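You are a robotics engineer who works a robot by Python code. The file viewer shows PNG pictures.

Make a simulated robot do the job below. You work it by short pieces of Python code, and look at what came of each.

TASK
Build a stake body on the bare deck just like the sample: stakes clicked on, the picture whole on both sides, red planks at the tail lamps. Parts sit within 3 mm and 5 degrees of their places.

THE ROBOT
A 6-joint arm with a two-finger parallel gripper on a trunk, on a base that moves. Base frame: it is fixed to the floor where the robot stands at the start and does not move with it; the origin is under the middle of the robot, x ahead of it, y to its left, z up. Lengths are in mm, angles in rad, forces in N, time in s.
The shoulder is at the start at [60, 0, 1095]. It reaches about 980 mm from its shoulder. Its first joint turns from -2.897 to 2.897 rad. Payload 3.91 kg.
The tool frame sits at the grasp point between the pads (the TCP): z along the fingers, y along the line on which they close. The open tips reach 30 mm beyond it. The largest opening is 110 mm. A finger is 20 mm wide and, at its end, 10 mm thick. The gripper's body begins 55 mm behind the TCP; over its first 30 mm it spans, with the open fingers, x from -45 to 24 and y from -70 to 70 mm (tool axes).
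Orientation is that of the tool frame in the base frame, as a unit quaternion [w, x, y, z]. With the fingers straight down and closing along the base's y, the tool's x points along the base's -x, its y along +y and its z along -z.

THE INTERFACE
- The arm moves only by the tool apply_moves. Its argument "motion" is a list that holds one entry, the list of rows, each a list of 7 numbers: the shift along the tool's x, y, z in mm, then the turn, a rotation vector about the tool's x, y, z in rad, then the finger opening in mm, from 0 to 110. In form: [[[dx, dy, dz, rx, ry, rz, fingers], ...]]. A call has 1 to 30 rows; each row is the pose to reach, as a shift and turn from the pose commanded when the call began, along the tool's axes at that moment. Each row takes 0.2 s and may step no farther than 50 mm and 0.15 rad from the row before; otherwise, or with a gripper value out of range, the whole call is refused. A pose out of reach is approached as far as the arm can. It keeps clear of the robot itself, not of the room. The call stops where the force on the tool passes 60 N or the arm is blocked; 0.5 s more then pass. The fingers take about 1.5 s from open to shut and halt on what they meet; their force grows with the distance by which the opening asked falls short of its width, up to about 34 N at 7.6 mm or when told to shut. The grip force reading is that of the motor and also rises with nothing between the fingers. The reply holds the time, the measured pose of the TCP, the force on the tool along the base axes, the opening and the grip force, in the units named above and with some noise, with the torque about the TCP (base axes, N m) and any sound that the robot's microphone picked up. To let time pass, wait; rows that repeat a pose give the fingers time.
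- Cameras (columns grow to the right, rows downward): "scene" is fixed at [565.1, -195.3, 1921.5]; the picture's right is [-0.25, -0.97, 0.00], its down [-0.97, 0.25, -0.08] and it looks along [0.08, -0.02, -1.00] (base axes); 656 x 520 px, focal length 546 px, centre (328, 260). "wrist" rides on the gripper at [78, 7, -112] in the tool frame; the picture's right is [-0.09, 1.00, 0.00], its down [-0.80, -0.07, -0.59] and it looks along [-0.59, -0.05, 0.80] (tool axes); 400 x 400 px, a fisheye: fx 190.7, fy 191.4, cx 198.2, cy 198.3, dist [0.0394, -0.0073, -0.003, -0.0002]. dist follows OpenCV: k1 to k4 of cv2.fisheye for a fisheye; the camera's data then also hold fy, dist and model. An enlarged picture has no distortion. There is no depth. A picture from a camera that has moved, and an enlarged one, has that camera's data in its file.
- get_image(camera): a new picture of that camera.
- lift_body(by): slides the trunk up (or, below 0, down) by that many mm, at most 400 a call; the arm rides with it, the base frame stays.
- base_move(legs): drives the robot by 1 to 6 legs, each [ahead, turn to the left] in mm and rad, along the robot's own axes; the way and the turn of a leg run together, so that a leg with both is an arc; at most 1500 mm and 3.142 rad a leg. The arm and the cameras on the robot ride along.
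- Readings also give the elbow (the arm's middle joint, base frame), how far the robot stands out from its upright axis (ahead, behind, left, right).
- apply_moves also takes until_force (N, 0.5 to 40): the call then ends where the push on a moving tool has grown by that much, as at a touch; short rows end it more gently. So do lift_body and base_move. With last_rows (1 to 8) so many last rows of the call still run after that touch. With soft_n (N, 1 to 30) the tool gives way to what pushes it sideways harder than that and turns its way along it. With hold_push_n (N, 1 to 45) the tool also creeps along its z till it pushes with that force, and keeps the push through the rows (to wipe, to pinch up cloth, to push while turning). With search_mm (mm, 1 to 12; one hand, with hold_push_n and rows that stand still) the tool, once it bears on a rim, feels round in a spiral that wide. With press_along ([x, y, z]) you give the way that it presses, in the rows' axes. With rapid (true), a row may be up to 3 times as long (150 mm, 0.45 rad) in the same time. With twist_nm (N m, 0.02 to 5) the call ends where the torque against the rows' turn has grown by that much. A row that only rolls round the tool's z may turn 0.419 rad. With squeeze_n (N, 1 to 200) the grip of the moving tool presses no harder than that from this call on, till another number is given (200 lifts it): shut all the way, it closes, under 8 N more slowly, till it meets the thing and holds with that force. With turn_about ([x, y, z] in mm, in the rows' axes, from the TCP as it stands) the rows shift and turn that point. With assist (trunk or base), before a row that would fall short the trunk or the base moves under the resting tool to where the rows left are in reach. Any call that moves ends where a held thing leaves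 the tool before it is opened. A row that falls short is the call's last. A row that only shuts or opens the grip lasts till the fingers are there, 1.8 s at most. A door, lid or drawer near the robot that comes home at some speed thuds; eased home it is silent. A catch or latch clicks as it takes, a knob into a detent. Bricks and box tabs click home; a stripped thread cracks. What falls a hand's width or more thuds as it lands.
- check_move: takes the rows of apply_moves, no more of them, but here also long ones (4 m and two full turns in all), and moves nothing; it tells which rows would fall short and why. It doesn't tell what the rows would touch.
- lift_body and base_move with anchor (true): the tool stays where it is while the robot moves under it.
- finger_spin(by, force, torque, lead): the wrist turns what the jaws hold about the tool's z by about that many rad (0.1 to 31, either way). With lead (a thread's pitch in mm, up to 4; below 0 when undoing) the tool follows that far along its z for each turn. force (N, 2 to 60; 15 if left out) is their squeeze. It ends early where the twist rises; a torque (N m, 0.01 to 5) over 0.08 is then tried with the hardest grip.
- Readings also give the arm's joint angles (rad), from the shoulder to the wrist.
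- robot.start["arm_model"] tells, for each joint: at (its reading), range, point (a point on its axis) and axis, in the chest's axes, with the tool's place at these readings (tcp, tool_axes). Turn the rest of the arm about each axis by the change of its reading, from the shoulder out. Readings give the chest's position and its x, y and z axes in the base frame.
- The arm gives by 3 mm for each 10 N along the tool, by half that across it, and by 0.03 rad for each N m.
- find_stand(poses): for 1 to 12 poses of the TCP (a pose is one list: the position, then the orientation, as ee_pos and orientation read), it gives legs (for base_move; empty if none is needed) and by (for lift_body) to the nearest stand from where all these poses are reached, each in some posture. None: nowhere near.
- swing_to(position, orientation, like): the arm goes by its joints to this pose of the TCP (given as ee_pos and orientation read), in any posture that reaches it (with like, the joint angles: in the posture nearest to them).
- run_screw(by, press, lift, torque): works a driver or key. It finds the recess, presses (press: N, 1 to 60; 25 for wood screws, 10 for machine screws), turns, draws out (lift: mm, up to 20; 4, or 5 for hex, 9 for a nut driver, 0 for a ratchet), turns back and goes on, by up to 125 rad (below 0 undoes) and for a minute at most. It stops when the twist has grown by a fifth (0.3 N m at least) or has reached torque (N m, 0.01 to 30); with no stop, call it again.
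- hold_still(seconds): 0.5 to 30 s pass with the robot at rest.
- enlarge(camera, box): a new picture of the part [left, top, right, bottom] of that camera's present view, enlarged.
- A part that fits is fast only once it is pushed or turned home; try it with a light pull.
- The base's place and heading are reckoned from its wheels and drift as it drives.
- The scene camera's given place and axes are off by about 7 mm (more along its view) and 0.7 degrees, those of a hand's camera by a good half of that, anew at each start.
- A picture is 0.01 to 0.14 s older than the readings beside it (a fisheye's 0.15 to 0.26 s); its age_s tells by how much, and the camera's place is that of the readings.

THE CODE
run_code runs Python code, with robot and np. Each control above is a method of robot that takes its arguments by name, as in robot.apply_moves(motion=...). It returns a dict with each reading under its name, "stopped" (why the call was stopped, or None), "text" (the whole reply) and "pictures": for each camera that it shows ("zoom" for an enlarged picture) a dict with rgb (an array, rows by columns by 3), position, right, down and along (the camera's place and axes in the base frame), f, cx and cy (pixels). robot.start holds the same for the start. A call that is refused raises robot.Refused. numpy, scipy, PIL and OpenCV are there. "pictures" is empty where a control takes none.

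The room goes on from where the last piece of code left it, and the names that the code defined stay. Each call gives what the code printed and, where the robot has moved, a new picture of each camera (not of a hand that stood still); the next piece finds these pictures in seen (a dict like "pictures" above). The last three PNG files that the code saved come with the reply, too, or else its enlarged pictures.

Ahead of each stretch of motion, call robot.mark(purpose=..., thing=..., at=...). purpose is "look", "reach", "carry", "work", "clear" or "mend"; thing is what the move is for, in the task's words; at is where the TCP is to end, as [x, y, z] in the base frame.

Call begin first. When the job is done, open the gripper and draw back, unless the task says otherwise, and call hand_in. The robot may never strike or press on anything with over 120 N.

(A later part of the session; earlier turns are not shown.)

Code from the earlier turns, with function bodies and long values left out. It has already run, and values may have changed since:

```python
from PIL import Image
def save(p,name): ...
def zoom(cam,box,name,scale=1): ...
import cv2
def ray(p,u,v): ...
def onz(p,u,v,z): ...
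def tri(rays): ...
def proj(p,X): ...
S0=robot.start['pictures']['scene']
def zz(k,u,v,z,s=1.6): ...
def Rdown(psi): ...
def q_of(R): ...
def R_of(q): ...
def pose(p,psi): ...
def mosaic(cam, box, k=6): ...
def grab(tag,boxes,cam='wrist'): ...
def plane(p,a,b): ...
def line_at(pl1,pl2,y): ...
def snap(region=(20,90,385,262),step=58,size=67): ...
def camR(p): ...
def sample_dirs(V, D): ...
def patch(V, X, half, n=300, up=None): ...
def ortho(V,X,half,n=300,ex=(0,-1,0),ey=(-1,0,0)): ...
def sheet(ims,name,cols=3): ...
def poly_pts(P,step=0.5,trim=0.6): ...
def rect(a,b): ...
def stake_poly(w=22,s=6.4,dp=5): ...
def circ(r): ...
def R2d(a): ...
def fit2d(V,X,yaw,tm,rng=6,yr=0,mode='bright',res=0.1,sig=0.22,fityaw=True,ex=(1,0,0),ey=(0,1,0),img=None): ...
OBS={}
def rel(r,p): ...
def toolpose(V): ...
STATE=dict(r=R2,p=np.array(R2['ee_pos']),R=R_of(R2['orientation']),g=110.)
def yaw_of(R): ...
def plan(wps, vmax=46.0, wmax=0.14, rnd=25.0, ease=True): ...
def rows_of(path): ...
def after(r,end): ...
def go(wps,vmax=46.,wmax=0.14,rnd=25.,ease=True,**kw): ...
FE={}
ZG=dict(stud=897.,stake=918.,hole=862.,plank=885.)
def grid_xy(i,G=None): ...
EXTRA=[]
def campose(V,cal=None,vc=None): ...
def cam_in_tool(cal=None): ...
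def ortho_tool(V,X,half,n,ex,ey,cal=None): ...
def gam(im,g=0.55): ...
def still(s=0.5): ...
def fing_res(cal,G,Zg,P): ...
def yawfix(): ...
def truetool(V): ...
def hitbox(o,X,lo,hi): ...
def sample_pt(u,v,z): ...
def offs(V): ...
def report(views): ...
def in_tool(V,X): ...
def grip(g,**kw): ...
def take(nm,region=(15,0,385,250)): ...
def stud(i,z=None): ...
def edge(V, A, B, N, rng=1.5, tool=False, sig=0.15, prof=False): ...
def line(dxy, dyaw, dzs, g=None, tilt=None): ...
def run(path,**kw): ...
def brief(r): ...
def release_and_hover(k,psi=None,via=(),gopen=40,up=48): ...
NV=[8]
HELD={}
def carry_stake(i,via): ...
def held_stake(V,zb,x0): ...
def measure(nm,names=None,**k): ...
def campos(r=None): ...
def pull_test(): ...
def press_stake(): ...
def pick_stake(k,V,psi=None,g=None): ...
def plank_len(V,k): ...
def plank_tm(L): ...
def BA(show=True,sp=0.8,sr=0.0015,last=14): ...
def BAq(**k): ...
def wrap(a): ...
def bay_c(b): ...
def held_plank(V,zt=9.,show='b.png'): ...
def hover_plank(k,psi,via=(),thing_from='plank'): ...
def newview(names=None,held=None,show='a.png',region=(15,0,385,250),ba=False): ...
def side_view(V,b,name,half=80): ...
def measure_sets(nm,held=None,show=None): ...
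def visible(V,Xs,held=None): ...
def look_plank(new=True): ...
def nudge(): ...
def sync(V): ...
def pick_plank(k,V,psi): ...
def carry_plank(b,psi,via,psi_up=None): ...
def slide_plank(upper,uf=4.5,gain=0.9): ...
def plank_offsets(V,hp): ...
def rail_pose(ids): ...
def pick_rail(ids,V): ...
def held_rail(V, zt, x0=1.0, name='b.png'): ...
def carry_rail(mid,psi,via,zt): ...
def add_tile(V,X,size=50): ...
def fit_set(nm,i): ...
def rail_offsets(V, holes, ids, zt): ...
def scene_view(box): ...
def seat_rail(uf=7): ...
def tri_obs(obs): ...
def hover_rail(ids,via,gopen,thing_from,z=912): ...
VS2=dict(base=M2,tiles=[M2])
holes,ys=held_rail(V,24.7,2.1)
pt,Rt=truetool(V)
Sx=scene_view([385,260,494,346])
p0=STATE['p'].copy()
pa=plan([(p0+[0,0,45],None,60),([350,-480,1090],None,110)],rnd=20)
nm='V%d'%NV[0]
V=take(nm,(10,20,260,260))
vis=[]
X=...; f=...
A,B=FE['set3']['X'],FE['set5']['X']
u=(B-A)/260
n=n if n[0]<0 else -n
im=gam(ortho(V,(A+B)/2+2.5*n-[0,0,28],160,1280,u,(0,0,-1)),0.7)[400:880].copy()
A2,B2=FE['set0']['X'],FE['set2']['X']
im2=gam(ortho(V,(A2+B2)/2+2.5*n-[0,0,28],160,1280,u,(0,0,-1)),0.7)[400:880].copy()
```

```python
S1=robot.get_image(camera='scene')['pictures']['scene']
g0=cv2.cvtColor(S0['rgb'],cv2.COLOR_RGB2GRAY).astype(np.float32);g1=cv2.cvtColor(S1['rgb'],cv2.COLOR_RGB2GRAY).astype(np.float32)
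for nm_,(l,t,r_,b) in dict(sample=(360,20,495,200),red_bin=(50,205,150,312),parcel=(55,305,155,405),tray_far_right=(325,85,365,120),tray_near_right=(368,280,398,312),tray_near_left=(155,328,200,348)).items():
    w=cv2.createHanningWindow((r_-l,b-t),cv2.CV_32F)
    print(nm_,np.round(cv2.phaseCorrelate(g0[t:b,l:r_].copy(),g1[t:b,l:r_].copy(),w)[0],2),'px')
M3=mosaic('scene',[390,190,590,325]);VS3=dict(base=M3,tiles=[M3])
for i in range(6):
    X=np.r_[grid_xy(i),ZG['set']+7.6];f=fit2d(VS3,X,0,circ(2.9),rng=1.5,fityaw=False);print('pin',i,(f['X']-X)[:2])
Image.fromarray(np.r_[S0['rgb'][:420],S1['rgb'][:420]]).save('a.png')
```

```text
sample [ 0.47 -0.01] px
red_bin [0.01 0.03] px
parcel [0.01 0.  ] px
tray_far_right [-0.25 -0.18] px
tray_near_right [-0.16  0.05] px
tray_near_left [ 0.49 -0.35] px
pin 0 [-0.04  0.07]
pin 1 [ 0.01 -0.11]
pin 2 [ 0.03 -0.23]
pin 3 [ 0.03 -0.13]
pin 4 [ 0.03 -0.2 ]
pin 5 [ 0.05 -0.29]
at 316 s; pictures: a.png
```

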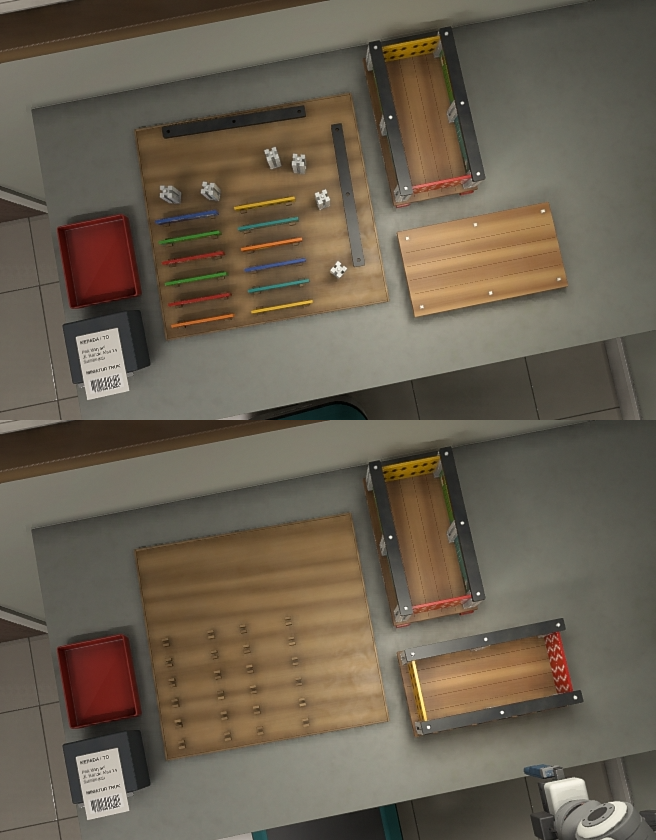

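Request:
hand_in()

```text
Handed in.
```

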